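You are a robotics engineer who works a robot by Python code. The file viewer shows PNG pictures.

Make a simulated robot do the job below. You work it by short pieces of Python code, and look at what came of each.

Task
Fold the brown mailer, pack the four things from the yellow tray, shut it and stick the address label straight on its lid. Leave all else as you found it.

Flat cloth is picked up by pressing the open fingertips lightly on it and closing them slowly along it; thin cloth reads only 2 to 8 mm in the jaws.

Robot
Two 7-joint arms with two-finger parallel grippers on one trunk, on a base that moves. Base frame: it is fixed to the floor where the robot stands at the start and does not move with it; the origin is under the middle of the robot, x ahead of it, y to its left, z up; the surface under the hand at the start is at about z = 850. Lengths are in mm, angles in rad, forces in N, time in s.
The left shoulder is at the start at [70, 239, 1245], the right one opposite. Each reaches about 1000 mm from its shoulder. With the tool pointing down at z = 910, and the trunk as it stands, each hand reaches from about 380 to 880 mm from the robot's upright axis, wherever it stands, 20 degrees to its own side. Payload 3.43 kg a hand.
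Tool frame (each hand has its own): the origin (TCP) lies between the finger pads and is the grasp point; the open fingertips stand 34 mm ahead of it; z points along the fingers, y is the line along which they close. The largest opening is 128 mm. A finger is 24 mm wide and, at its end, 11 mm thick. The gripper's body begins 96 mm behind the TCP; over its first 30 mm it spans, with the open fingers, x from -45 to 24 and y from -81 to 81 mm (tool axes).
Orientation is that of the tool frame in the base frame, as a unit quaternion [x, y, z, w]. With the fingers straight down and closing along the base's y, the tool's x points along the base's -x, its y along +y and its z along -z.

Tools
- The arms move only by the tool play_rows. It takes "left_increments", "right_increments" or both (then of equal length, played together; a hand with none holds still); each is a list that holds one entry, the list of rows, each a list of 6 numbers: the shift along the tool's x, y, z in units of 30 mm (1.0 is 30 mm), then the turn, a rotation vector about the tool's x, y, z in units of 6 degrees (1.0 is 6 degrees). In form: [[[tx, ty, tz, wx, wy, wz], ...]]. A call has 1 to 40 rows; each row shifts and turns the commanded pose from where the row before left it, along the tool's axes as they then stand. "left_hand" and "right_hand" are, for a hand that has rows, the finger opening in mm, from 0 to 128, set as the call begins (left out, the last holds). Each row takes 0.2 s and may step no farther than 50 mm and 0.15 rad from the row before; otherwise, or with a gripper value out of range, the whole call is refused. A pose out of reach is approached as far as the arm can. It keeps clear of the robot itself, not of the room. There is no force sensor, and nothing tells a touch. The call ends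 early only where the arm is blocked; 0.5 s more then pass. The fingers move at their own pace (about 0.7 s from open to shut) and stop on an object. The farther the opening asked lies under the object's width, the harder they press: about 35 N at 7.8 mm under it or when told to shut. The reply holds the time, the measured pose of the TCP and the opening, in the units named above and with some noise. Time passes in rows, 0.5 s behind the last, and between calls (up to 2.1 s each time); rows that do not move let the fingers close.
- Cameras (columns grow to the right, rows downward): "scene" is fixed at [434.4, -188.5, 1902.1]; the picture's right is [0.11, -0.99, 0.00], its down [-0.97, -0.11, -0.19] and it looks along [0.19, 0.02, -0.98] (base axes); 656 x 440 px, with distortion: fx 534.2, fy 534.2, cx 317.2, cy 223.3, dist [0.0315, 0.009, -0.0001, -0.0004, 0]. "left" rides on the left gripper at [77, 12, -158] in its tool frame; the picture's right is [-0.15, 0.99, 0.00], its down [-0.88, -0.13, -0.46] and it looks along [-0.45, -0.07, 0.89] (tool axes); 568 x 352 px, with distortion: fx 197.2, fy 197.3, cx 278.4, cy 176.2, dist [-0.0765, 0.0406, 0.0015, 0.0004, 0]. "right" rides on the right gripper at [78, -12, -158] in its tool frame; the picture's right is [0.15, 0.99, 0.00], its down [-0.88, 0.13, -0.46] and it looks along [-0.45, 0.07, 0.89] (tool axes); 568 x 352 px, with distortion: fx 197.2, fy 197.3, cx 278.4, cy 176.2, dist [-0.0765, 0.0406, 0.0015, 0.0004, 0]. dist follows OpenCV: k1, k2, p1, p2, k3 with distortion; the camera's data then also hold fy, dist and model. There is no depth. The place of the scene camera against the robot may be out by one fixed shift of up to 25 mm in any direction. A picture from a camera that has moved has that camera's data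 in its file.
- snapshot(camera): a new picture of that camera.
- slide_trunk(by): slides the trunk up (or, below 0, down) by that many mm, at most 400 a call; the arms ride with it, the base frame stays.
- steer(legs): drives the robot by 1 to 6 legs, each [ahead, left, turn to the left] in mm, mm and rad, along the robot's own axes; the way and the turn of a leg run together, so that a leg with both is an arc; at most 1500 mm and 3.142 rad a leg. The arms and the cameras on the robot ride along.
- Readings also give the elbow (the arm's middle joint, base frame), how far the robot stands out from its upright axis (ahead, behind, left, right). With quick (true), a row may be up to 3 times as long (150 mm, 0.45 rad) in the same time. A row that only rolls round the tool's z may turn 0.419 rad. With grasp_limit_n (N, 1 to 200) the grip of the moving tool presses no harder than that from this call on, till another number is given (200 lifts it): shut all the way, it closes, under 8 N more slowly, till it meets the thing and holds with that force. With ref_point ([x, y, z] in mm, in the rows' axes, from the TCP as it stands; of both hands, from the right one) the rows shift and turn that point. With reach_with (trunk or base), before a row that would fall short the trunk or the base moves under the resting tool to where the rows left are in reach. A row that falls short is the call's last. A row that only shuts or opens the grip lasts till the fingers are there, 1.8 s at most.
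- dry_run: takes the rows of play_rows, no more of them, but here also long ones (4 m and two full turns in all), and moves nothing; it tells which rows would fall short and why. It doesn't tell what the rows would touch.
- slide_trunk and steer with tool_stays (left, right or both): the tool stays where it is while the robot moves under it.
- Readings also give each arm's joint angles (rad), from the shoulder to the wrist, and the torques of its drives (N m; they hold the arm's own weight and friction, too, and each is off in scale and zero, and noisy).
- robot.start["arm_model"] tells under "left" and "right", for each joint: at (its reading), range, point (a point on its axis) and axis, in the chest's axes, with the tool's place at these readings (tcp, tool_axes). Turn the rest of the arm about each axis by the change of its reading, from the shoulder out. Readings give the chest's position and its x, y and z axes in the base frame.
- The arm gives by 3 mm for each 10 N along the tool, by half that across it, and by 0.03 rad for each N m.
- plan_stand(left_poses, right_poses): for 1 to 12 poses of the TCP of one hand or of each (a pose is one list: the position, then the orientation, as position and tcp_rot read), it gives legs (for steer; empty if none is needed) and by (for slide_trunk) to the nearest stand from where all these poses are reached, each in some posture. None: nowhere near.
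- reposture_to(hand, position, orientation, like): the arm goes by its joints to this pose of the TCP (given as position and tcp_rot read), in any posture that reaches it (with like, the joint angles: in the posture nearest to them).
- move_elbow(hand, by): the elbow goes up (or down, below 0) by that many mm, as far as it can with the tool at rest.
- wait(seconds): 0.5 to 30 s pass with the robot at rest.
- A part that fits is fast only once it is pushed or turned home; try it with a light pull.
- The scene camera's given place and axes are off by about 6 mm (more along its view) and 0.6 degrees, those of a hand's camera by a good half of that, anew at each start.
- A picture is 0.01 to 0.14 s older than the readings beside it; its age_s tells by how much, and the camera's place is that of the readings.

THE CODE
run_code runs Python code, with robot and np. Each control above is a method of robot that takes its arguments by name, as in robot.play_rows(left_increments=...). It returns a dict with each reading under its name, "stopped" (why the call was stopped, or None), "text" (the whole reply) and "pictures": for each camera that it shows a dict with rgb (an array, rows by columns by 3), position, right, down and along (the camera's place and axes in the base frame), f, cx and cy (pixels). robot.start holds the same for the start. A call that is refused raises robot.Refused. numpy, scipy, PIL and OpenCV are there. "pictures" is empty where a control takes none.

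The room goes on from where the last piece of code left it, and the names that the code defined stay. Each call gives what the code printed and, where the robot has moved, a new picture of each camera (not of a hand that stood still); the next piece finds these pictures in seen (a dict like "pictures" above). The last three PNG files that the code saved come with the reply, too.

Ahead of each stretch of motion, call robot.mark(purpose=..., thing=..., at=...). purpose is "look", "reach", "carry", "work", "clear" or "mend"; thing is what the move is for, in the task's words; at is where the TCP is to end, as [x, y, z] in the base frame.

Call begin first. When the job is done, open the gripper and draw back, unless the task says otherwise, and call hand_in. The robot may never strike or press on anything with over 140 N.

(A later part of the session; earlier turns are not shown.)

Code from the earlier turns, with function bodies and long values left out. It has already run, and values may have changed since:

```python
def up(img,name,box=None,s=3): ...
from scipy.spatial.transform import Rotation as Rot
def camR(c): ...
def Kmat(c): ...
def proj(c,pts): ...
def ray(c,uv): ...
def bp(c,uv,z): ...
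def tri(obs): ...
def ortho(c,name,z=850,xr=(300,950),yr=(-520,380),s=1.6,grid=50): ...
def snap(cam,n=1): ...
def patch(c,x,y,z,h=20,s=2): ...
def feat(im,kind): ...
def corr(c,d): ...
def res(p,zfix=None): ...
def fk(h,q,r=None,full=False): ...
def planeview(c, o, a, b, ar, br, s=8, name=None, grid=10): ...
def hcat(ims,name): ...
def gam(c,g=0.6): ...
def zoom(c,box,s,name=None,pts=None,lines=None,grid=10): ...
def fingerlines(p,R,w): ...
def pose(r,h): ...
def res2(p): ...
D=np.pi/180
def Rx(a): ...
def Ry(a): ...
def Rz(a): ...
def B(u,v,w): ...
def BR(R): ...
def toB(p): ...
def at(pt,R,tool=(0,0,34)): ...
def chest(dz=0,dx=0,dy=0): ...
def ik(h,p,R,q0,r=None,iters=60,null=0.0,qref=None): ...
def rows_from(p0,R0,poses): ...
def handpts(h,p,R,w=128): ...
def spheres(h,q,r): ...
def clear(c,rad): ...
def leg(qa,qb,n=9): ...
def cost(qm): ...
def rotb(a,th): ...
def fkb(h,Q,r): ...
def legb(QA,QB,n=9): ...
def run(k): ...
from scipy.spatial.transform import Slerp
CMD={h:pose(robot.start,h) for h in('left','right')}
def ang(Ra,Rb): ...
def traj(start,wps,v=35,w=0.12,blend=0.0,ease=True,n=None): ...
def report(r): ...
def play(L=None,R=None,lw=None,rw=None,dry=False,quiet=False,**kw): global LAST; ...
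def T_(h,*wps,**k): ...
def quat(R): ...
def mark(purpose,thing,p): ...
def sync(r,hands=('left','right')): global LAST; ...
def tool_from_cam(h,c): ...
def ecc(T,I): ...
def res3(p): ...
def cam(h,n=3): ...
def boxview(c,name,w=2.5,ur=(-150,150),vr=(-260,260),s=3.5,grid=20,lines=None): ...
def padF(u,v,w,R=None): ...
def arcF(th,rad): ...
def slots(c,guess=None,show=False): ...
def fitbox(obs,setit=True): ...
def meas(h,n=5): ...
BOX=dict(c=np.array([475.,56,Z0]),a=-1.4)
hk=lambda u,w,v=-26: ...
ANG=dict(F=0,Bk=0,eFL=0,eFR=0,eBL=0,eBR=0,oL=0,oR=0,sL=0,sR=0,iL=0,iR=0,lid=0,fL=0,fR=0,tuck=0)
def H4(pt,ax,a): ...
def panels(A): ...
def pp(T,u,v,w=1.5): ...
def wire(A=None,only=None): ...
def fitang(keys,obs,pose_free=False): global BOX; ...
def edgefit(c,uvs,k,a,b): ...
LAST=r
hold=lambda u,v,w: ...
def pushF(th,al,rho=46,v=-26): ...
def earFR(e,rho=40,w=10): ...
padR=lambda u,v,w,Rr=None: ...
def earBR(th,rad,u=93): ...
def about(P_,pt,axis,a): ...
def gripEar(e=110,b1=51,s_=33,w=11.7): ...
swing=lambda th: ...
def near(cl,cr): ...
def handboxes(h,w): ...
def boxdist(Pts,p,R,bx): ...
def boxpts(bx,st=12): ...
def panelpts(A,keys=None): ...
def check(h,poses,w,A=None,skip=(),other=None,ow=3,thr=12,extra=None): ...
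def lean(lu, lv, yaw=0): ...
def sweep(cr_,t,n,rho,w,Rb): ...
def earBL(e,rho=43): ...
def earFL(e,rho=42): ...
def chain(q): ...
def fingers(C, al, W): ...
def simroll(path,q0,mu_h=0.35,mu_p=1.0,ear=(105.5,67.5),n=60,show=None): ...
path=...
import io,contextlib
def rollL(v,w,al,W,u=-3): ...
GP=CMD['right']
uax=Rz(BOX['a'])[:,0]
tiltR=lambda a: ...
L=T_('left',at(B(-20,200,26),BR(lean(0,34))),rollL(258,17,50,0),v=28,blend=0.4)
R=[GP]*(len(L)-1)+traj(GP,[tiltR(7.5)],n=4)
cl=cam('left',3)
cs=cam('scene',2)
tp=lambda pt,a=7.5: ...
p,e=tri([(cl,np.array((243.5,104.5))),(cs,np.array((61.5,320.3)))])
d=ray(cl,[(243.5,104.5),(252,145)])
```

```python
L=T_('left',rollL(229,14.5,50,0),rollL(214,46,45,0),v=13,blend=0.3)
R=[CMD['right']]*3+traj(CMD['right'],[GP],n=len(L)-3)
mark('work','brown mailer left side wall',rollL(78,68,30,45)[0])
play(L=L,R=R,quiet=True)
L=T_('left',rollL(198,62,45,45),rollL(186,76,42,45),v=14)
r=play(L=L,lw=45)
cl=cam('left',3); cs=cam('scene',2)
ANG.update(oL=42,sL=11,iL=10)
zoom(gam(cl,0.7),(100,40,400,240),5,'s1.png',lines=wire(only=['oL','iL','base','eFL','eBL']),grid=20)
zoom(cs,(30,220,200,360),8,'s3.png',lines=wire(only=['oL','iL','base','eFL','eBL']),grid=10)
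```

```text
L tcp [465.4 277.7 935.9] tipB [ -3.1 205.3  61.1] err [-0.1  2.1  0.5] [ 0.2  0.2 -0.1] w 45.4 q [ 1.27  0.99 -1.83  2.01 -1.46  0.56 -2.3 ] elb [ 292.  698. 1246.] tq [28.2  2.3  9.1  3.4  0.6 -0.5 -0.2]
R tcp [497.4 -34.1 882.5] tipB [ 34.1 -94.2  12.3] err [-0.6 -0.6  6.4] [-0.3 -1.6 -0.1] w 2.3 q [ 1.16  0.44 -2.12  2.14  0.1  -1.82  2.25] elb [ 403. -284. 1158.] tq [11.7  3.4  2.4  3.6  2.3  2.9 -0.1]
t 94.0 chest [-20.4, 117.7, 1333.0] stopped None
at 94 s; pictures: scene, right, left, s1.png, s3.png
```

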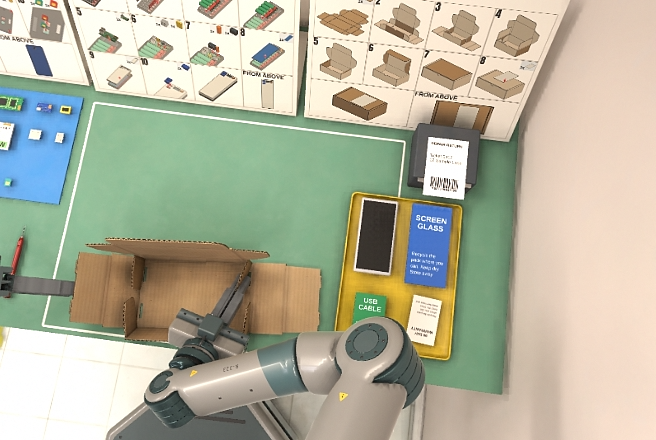

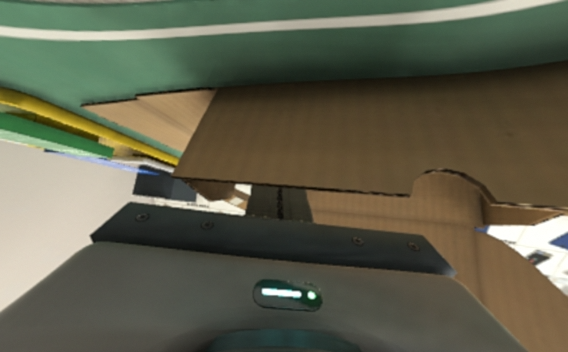

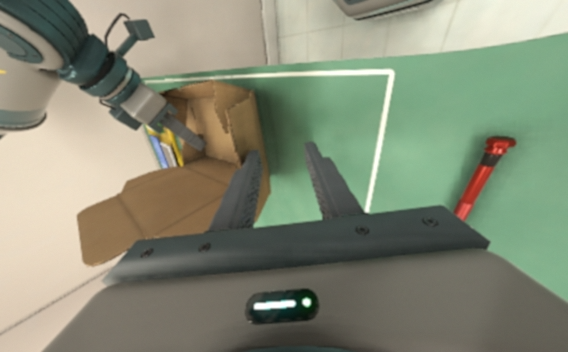

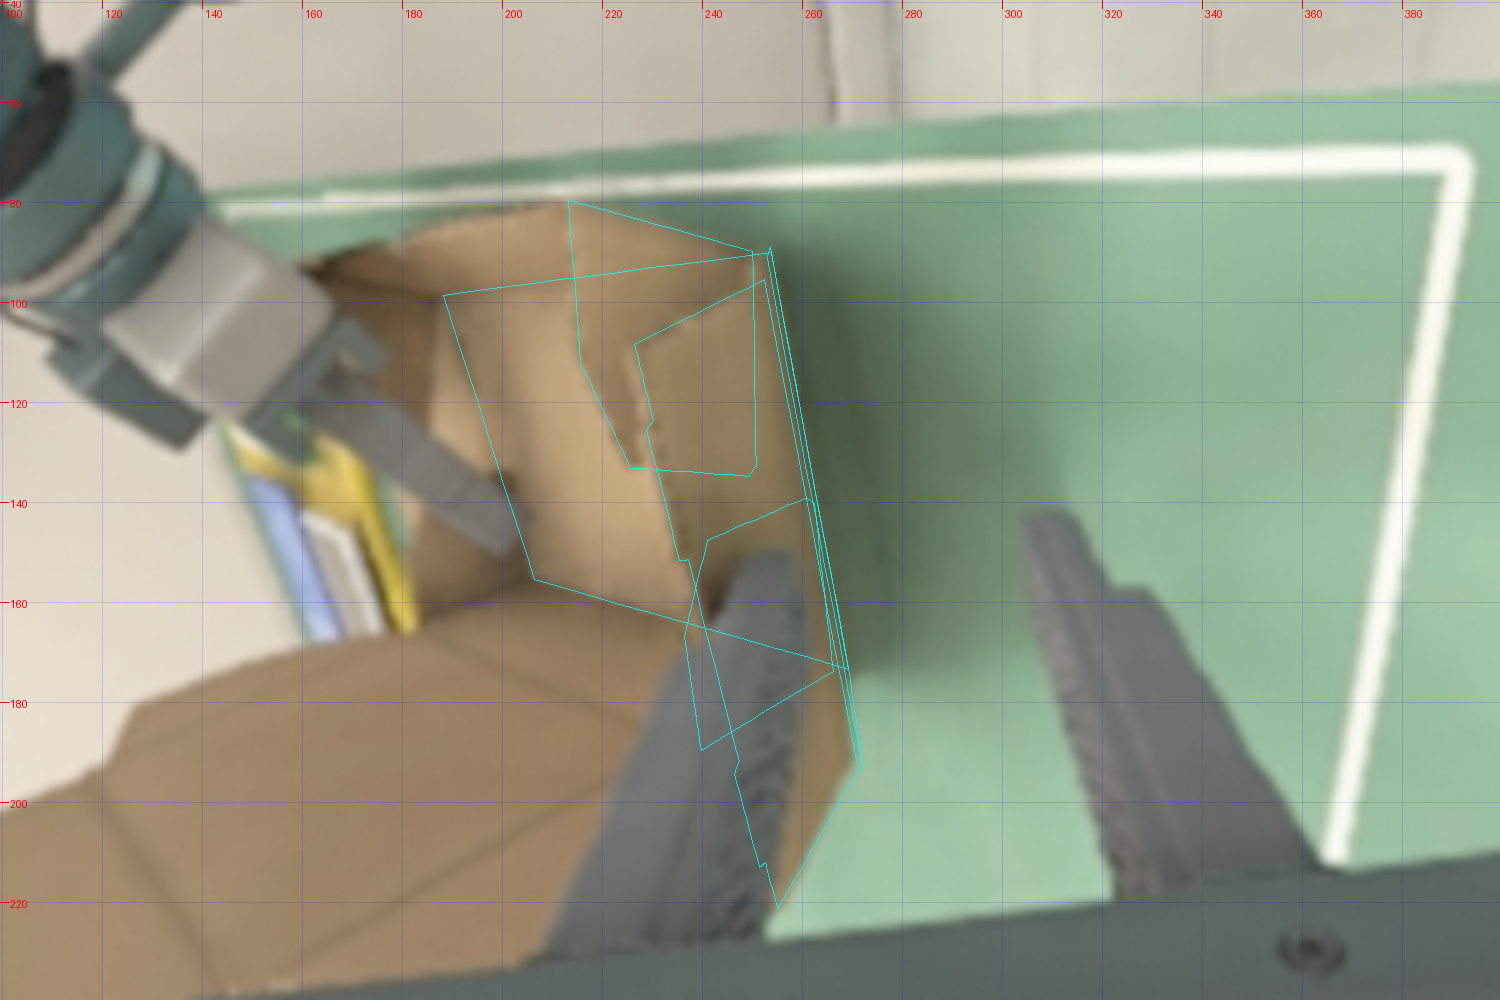

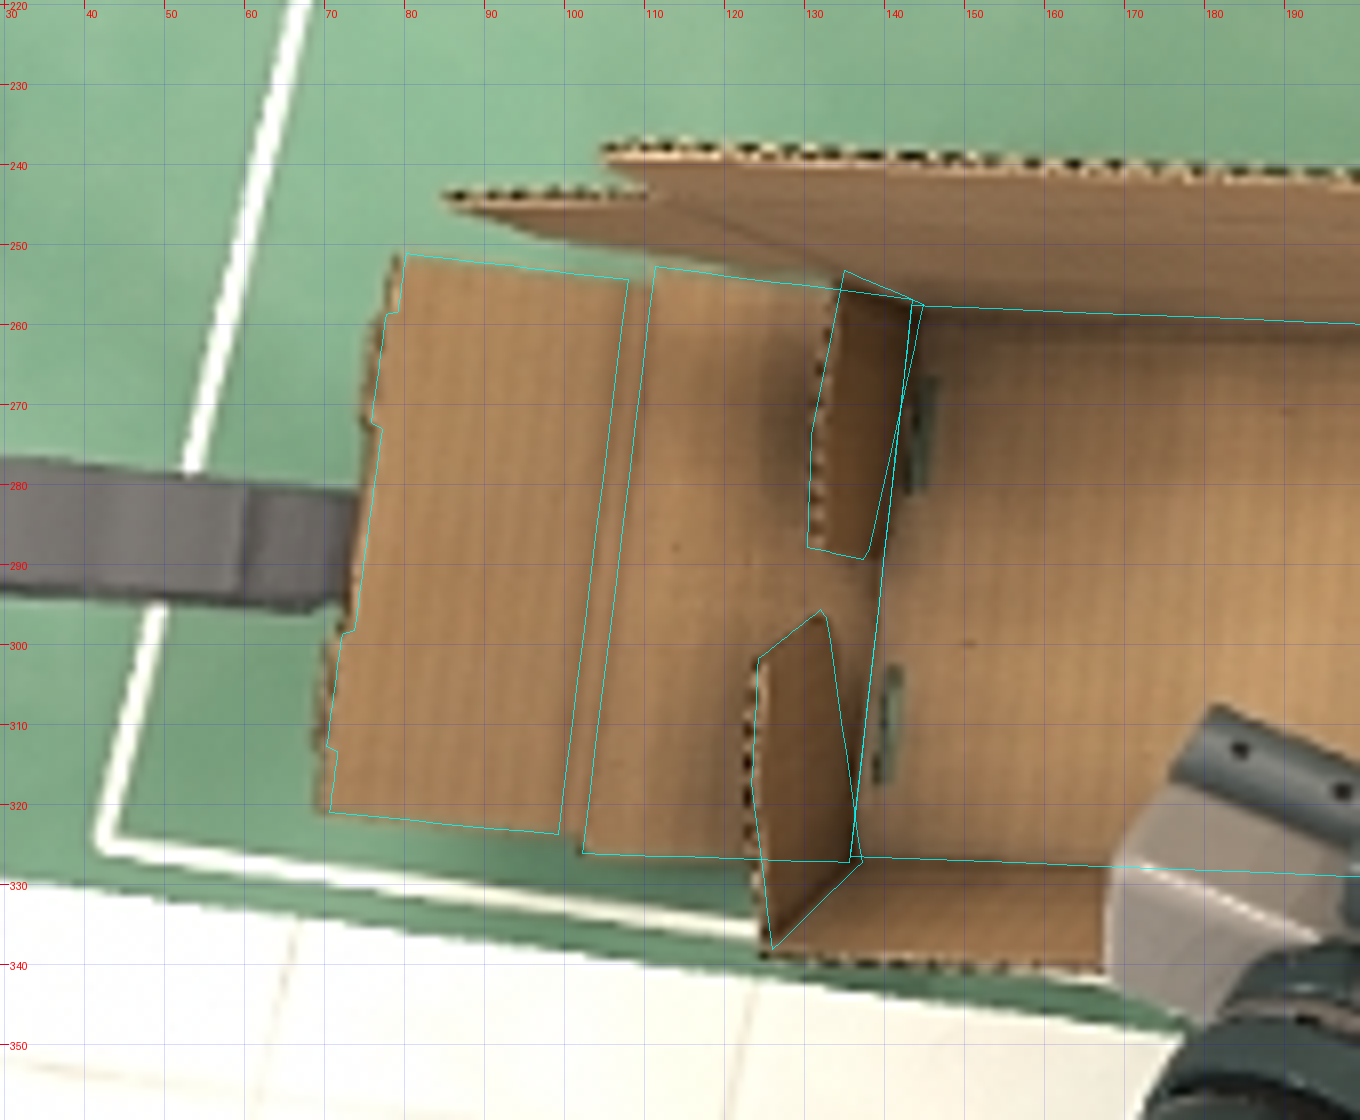

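```python
L=T_('left',*[rollL(*p) for p in path[4:10]],v=13,blend=0.3)
r=play(L=L)
cl=cam('left',3); cs=cam('scene',2); cr=cam('right',2)
ANG.update(oL=86,sL=54,iL=43)
zoom(gam(cl,0.7),(100,40,400,240),5,'s1.png',lines=wire(only=['oL','iL','base','F']),grid=20)
zoom(cs,(60,220,230,360),8,'s3.png',lines=wire(only=['oL','iL','base','F']),grid=10)
```

```text
L tcp [472.1 166.  939. ] tipB [-3.6 98.9 60.2] err [-0.7  1.1  3.6] [-0.4  0.1  0. ] w 45.4 q [ 1.37  0.67 -1.87  2.04 -1.88  0.74 -1.65] elb [ 393.  599. 1252.] tq [29.  -0.5  7.1  0.4  0.2 -0.5 -0.2]
R tcp [497.4 -34.1 882.6] tipB [ 34.1 -94.2  12.4] err [-0.6 -0.6  6.5] [-0.3 -1.6 -0.1] w 2.3 q [ 1.16  0.44 -2.12  2.14  0.1  -1.82  2.24] elb [ 403. -284. 1158.] tq [11.6  3.8  2.2  3.6  2.3  2.8  0. ]
t 96.6 chest [-21.8, 117.2, 1332.8] stopped None
at 97 s; pictures: scene, left, s1.png, s3.png
```

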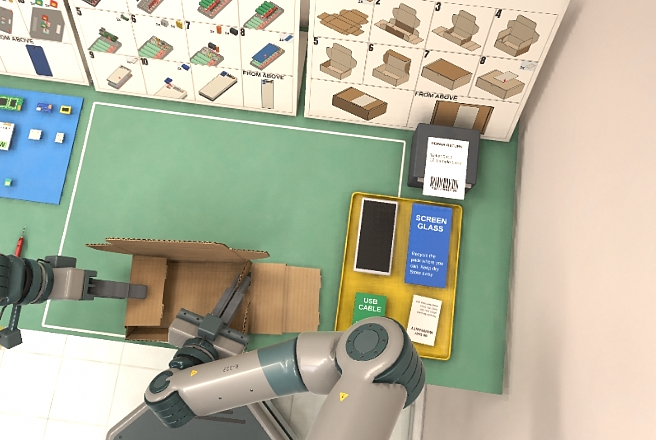

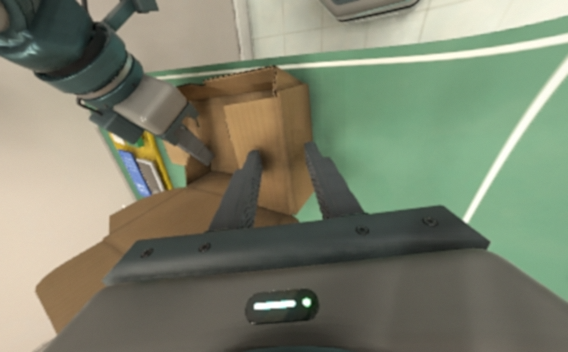

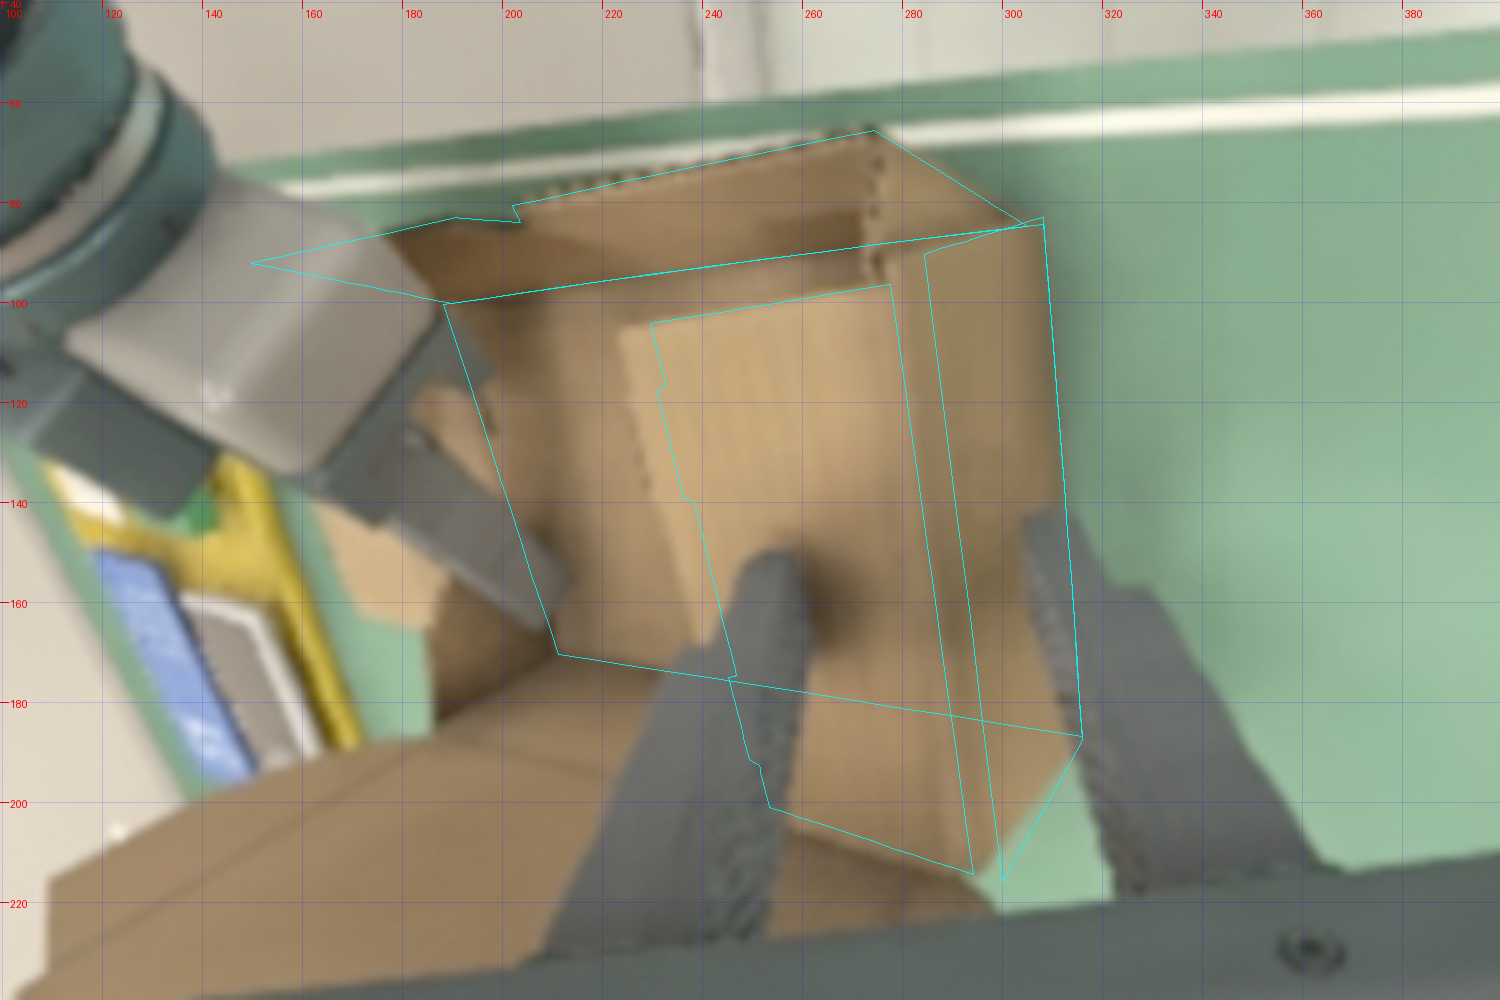

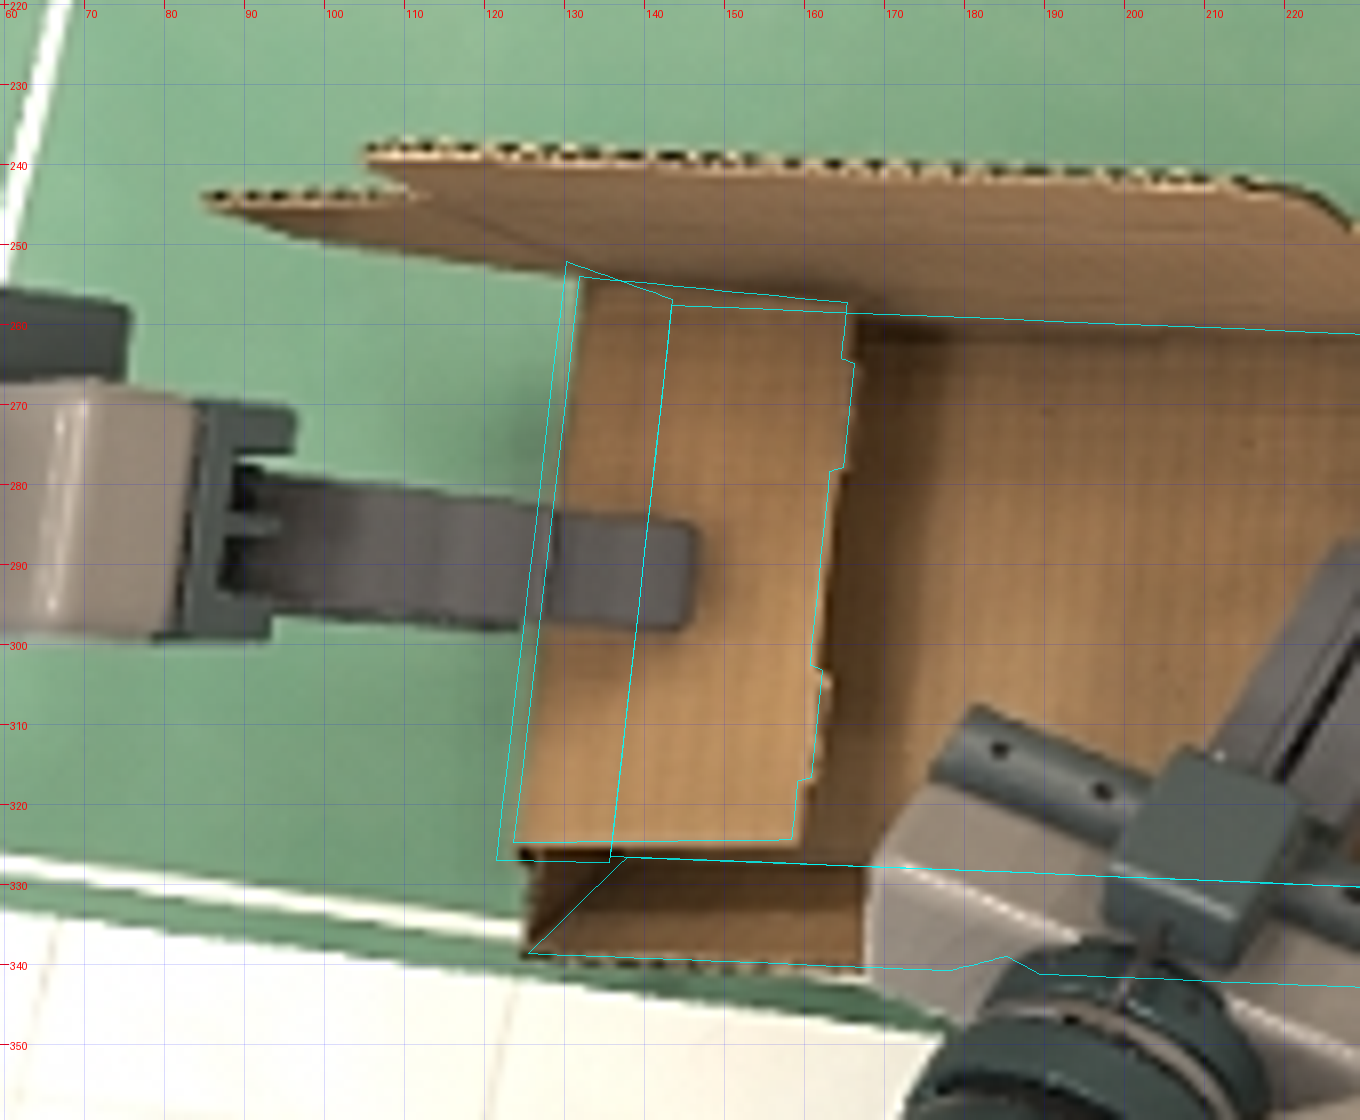

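```python
cs=cam('scene');cl=cam('left');cr=cam('right')
zoom(cs,(140,200,400,420),4,'a.png',grid=0)
zoom(cl,(0,0,568,352),2,'b.png',grid=0)
zoom(cr,(0,0,568,352),2,'c.png',grid=0)
```

```text
at 97 s; pictures: a.png, b.png, c.png
```

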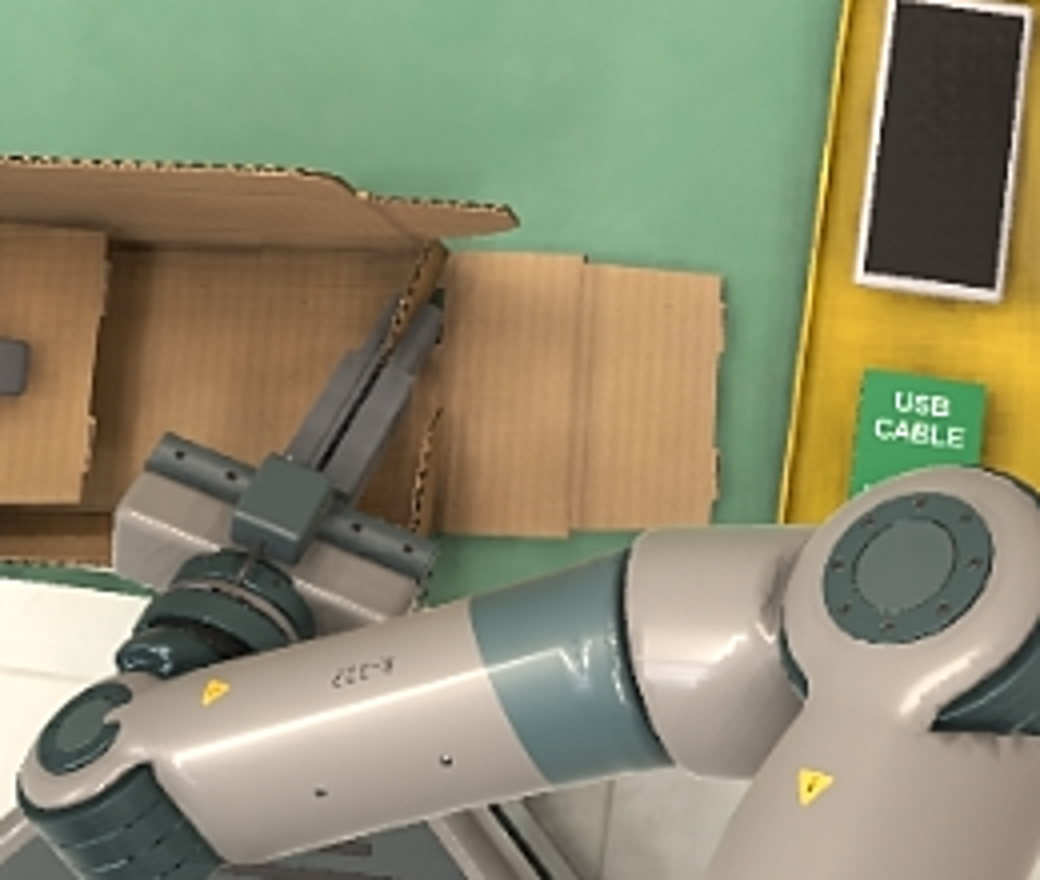

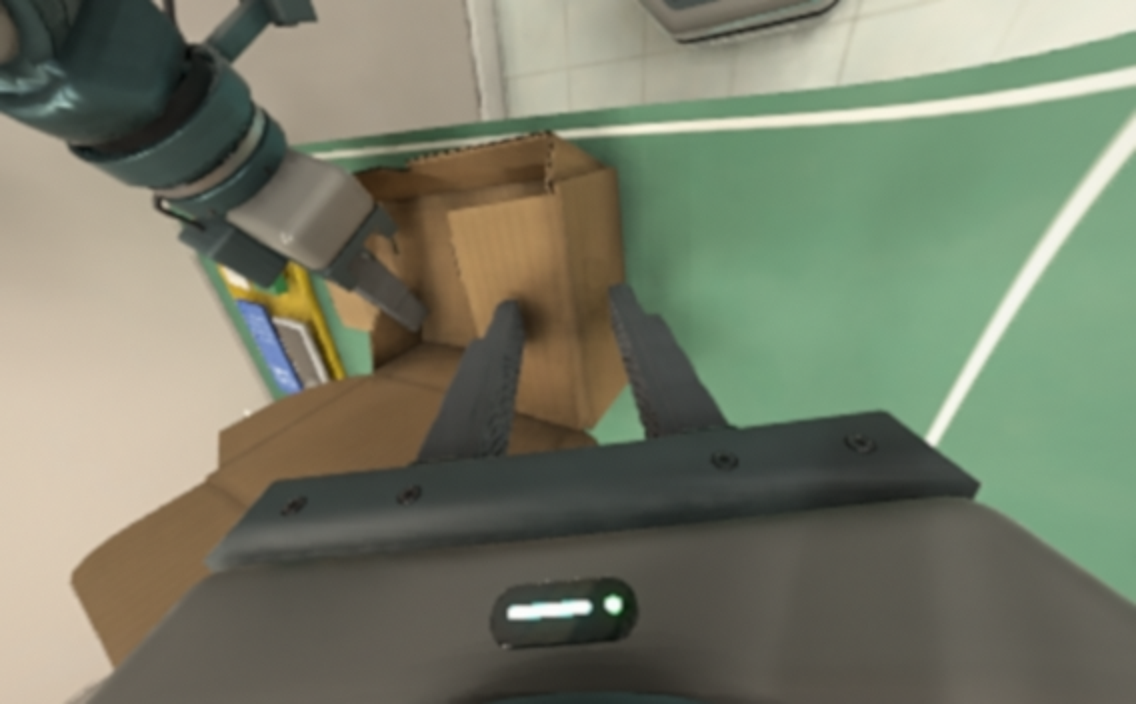

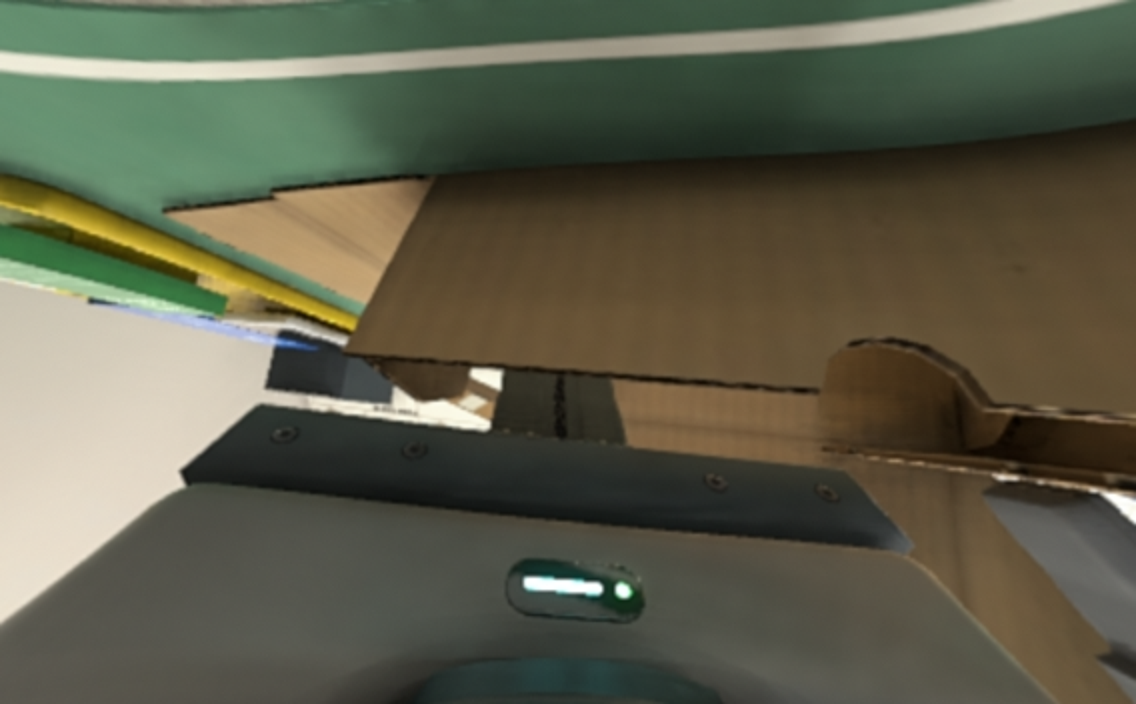

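```python
wps=[rollL(74,55,21,45),rollL(75,42,11,45)]
L=T_('left',*wps,v=12,w=0.08,blend=0.7)
check('left',L,45,skip=('oL','sL','iL'))
mark('work','brown mailer: left side wall',L[-1][0])
r=play(L=L,lw=45)
cs=cam('scene');cl=cam('left');cr=cam('right')
zoom(cs,(60,220,300,400),4,'a.png',grid=0)
zoom(cl,(170,40,390,240),4.5,'b.png',grid=0)
zoom(cr,(280,40,568,280),3.5,'c.png',grid=0)
```

```text
clear<12: {'tip+/eFL': (2.6, 1), 'tip+/eBL': (4.0, 2)}
L tcp [473.8 157.5 942.6] tipB [-2.3 99.6 60. ] err [ 0.3  3.4 22.1] [-2.3 -0.4 -0.2] w 45.0 q [ 1.46  0.48 -1.91  1.99 -1.84  1.03 -1.51] elb [ 437.  528. 1283.] tq [ 8.9 -4.1 -1.9 -3.8 -1.1  0.  -0.1]
R tcp [497.4 -34.1 882.5] tipB [ 34.1 -94.2  12.3] err [-0.6 -0.6  6.4] [-0.3 -1.6 -0.1] w 2.3 q [ 1.16  0.45 -2.12  2.13  0.11 -1.81  2.24] elb [ 403. -284. 1158.] tq [10.7  1.8  1.6  5.8  2.4  3.2 -0.1]
t 98.2 chest [-25.3, 117.7, 1333.4] stopped None
at 98 s; pictures: scene, left, a.png, b.png, c.png
```

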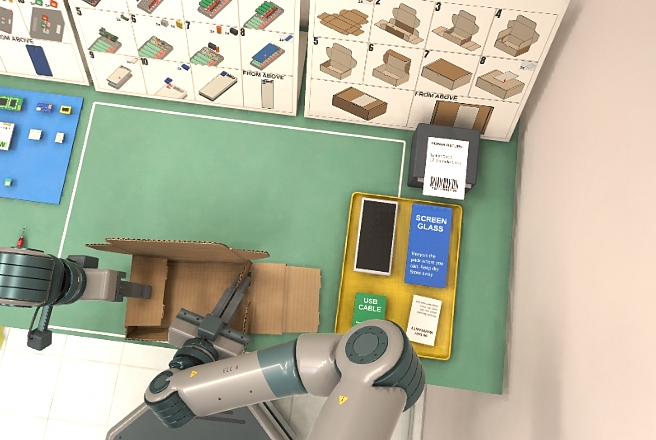

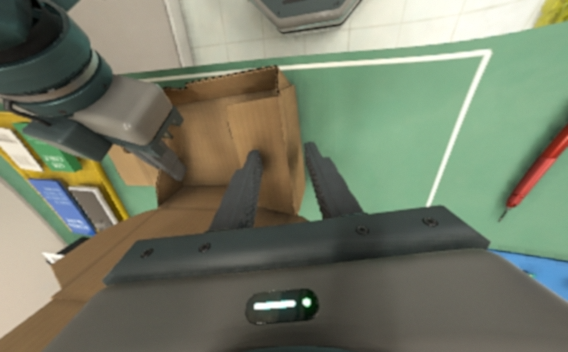

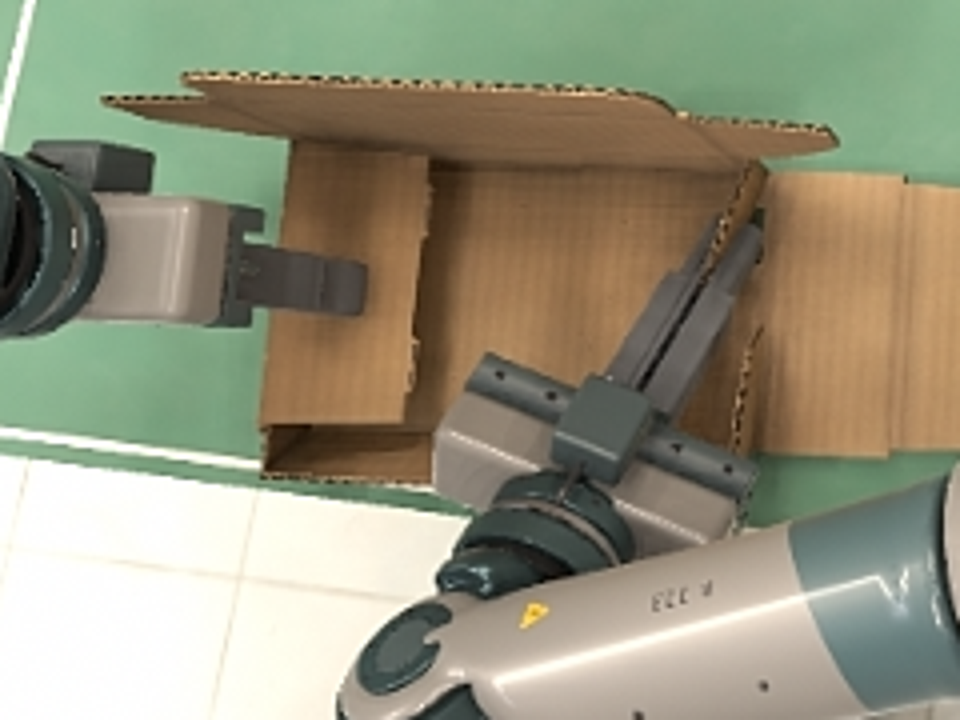

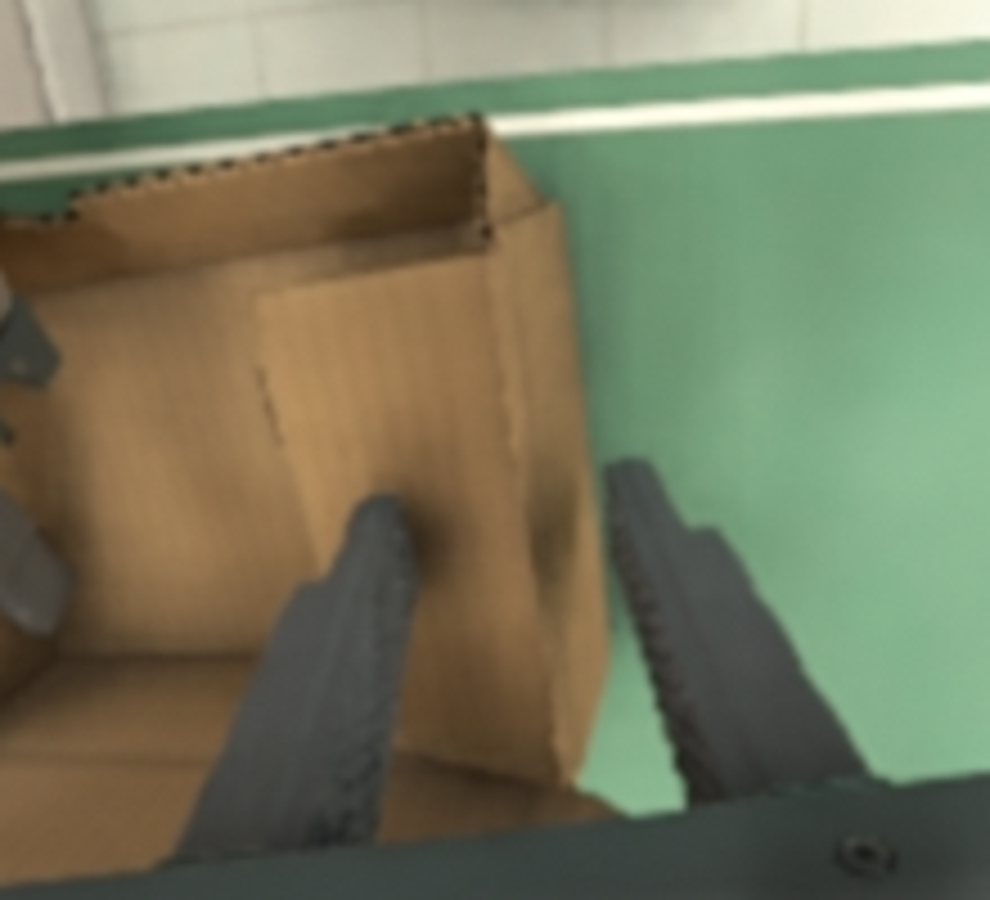

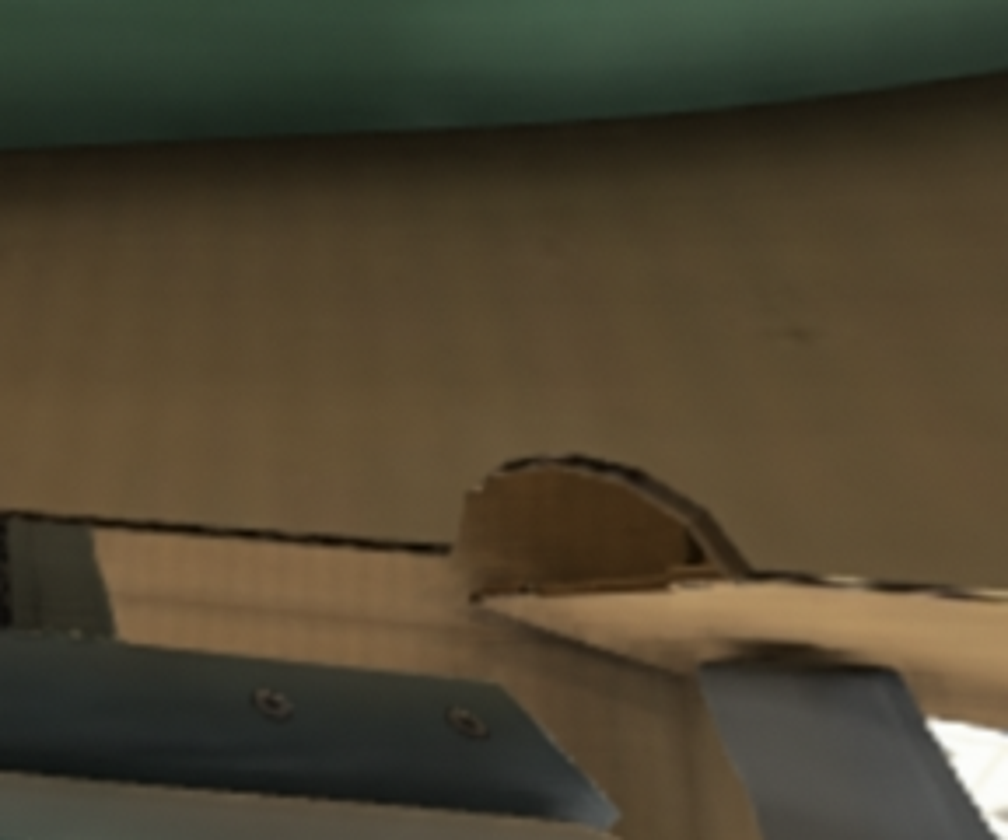

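```python
print(meas('left'))
pl,Rl=meas('left'); print('inner corner',toB(pl+Rl@np.array([0,-23,34])))
A=dict(ANG); A.update(oL=90,sL=20,iL=83)
zoom(cl,(170,40,390,240),4.5,'b.png',grid=10,lines=wire(A,only=('F','eFL','oL','sL','iL','eFR')))
zoom(cs,(100,220,300,360),5,'a.png',grid=10,lines=wire(A,only=('F','eFR','oL','iL','oR','iR','tuck')))
RC=BR(lean(0,-8,90))
p0,R0=CMD['right']
def slerp(Ra,Rb,t): return Slerp([0,1],Rot.from_matrix(np.array([Ra,Rb])))(t).as_matrix()
P1=(p0+np.array([0,0,12]),R0)
P2=at(B(14,-90,92),slerp(R0,RC,0.12))
P3=at(B(-3,-105,100),RC)
print(ang(R0,RC)/D)
R1=traj(CMD['right'],[P1,P2],v=25,w=0.12,blend=0.6); R2=traj(P2,[P3],v=25,w=0.14)
A2=dict(A); A2.update(Bk=70,eBR=100)
check('right',R1,16,A=A2,ow=45,other=meas('left')); A2['eBR']=86; check('right',R2,116,A=A2,ow=45,other=meas('left'))
play(R=R1+R2,dry=True)
q=LAST['right_joint angles']
for P_ in (R1+R2)[::3]+[P3]:
    o=ik('right',P_[0],P_[1],q,LAST); q=o[0] if isinstance(o,tuple) else o; print(np.round(q,2))
```

```text
(array([472.083, 156.022, 940.982]), array([[-0.998, -0.059,  0.019],
       [-0.062,  0.971, -0.231],
       [-0.005, -0.232, -0.973]]))
inner corner [-4.218 75.847 63.742]
114.80043066794458
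clear<12: {'tip+/table': (2.0, 0), 'tip+/base': (-0.1, 0), 'tip+/eBR': (8.9, 2), 'tip-/table': (2.0, 0), 'tip-/base': (-0.8, 0), 'tip-/eFR': (9.1, 0), 'tip-/eBR': (-1.7, 0), 'tip-/oR': (-0.8, 0), 'fin-/eFR': (3.1, 0), 'fin-/eBR': (4.2, 0), 'house/F': (11.9, 0)}
clear<12: {}
21 rows: every row is in reach
[ 1.17  0.46 -2.1   2.13  0.14 -1.77  2.23]
[ 1.3   0.51 -2.11  2.31  0.22 -1.76  2.1 ]
[ 1.37  0.54 -2.12  2.38  0.27 -1.71  2.01]
[ 1.54  0.64 -2.23  2.39  0.34 -1.35  1.7 ]
[ 1.74  0.66 -2.36  2.33  0.53 -0.97  1.31]
[ 1.95  0.55 -2.57  2.22  0.83 -0.59  0.86]
[ 1.98  0.5  -2.57  2.08  1.48 -0.54 -0.04]
[ 1.99  0.47 -2.57  2.03  1.71 -0.58 -0.36]
at 98 s; pictures: scene, b.png, a.png
```

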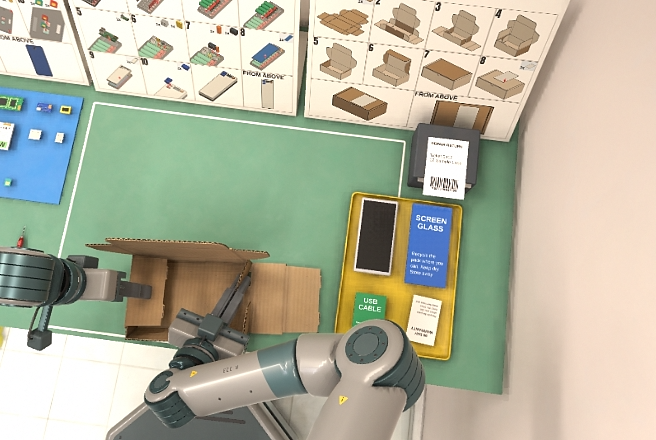

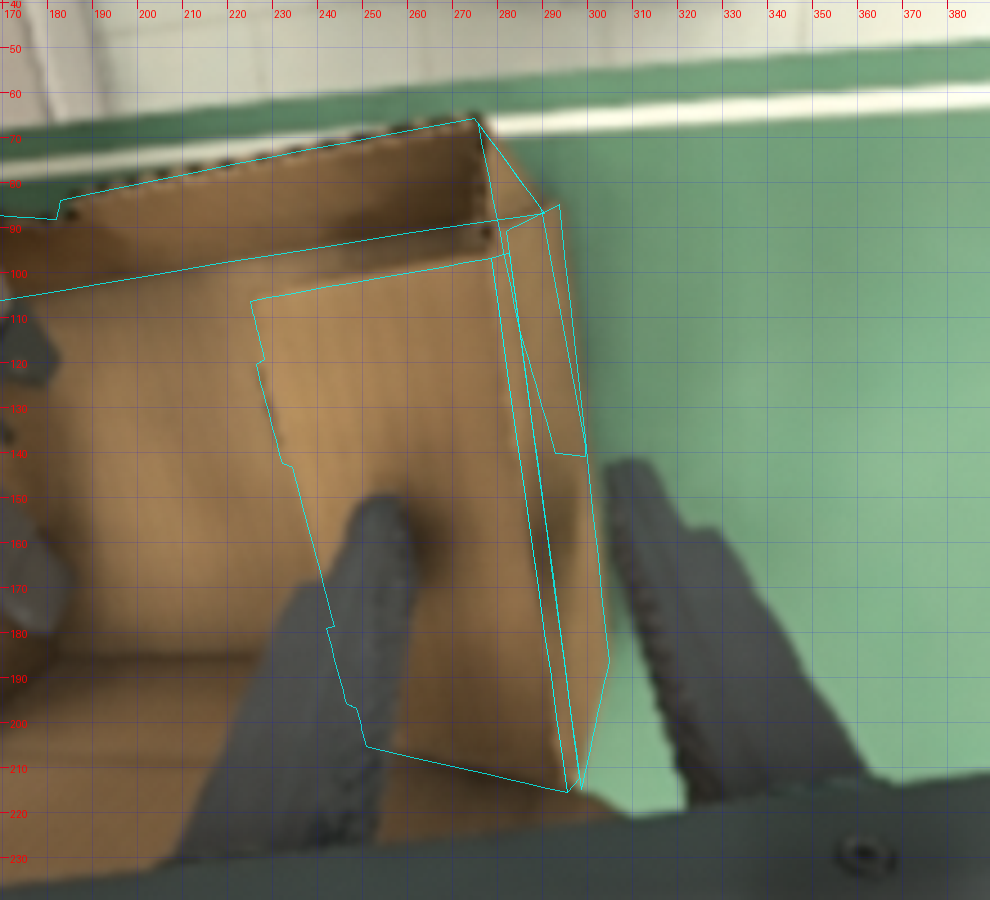

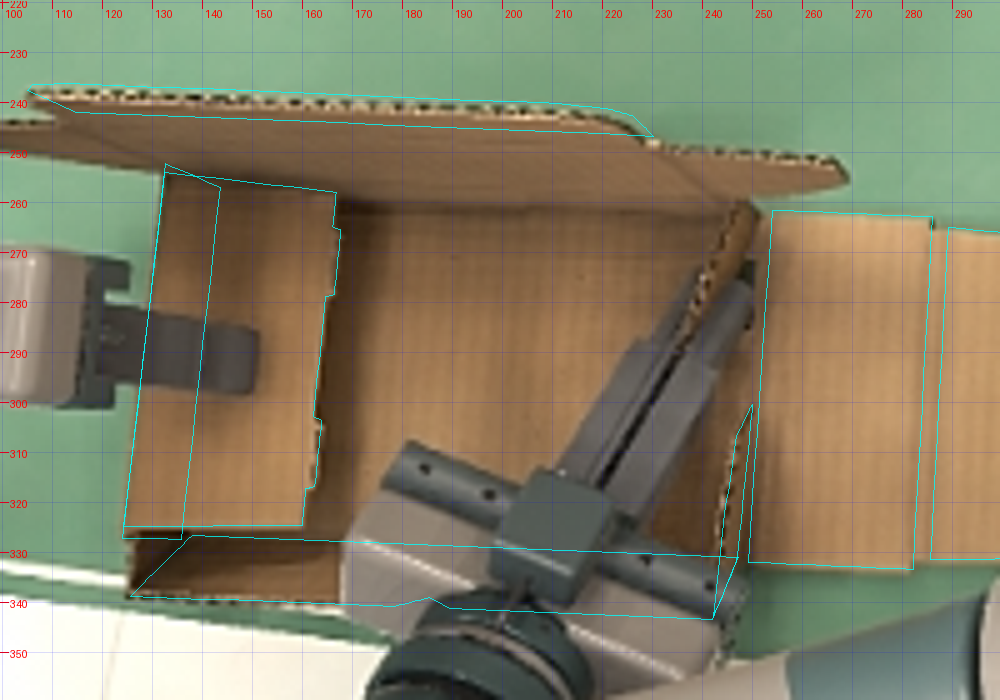

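```python
L=T_('left',rollL(76,65,12,45),v=12)
mark('mend','brown mailer: front and back wall',P2[0])
r=play(L=L,R=R1,lw=45,rw=12)
mark('reach','brown mailer: right ears',P3[0])
r=play(R=R2,rw=116)
cs=cam('scene');cl=cam('left');cr=cam('right')
A2=dict(A); A2.update(Bk=70,eBR=86)
zoom(cs,(80,170,320,360),4,'a.png',grid=10,lines=wire(A2,only=('F','eFR','eBR','oR','iR','tuck')))
zoom(cl,(130,40,390,260),4,'b.png',grid=0)
zoom(cr,(120,30,450,260),3.5,'c.png',grid=10,lines=wire(A2,only=('F','eFR','eBR','oR','Bk')))
```

```text
L tcp [473.1 154.  946.5] tipB [-3.4 97.  63.7] err [-0.3 -1.6  3.5] [ 0.1  0.  -0.2] w 45.7 q [ 1.48  0.47 -1.91  2.01 -1.84  1.06 -1.48] elb [ 439.  521. 1289.] tq [33.3 -0.   8.8  1.6  0.4  0.  -0.2]
R tcp [478.8 -35.4 964.5] tipB [ 14.6 -90.1  92. ] err [ 0.5  0.  -0.1] [-0.1 -0.3 -0.2] w 12.1 q [ 1.34  0.53 -2.11  2.41  0.25 -1.79  2.06] elb [ 415. -314. 1232.] tq [21.   3.2  6.9  4.4 -0.4 -0.4 -0. ]
t 100.0 chest [-17.4, 116.2, 1331.6] stopped None
L tcp [473.  153.7 946.2] tipB [-3.4 96.7 63.4] err [-0.4 -1.9  3.2] [ 0.1 -0.2 -0.1] w 45.7 q [ 1.48  0.47 -1.91  2.01 -1.84  1.06 -1.48] elb [ 437.  525. 1290.] tq [32.8  1.4  7.3  0.5  0.  -0.  -0.3]
R tcp [485.4 -59.8 982.4] tipB [  -4.7 -105.5   99.2] err [-2.  -0.5 -0.8] [-0.1 -0.5  0.1] w 116.4 q [ 1.76  0.7  -2.16  2.08  1.49 -0.96 -0.28] elb [ 390. -376. 1379.] tq [23.7  0.7  8.4  0.1  0.3  0.2 -0.1]
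t 103.5 chest [-18.6, 116.6, 1330.2] stopped None
at 104 s; pictures: scene, right, left, a.png, b.png, c.png
```

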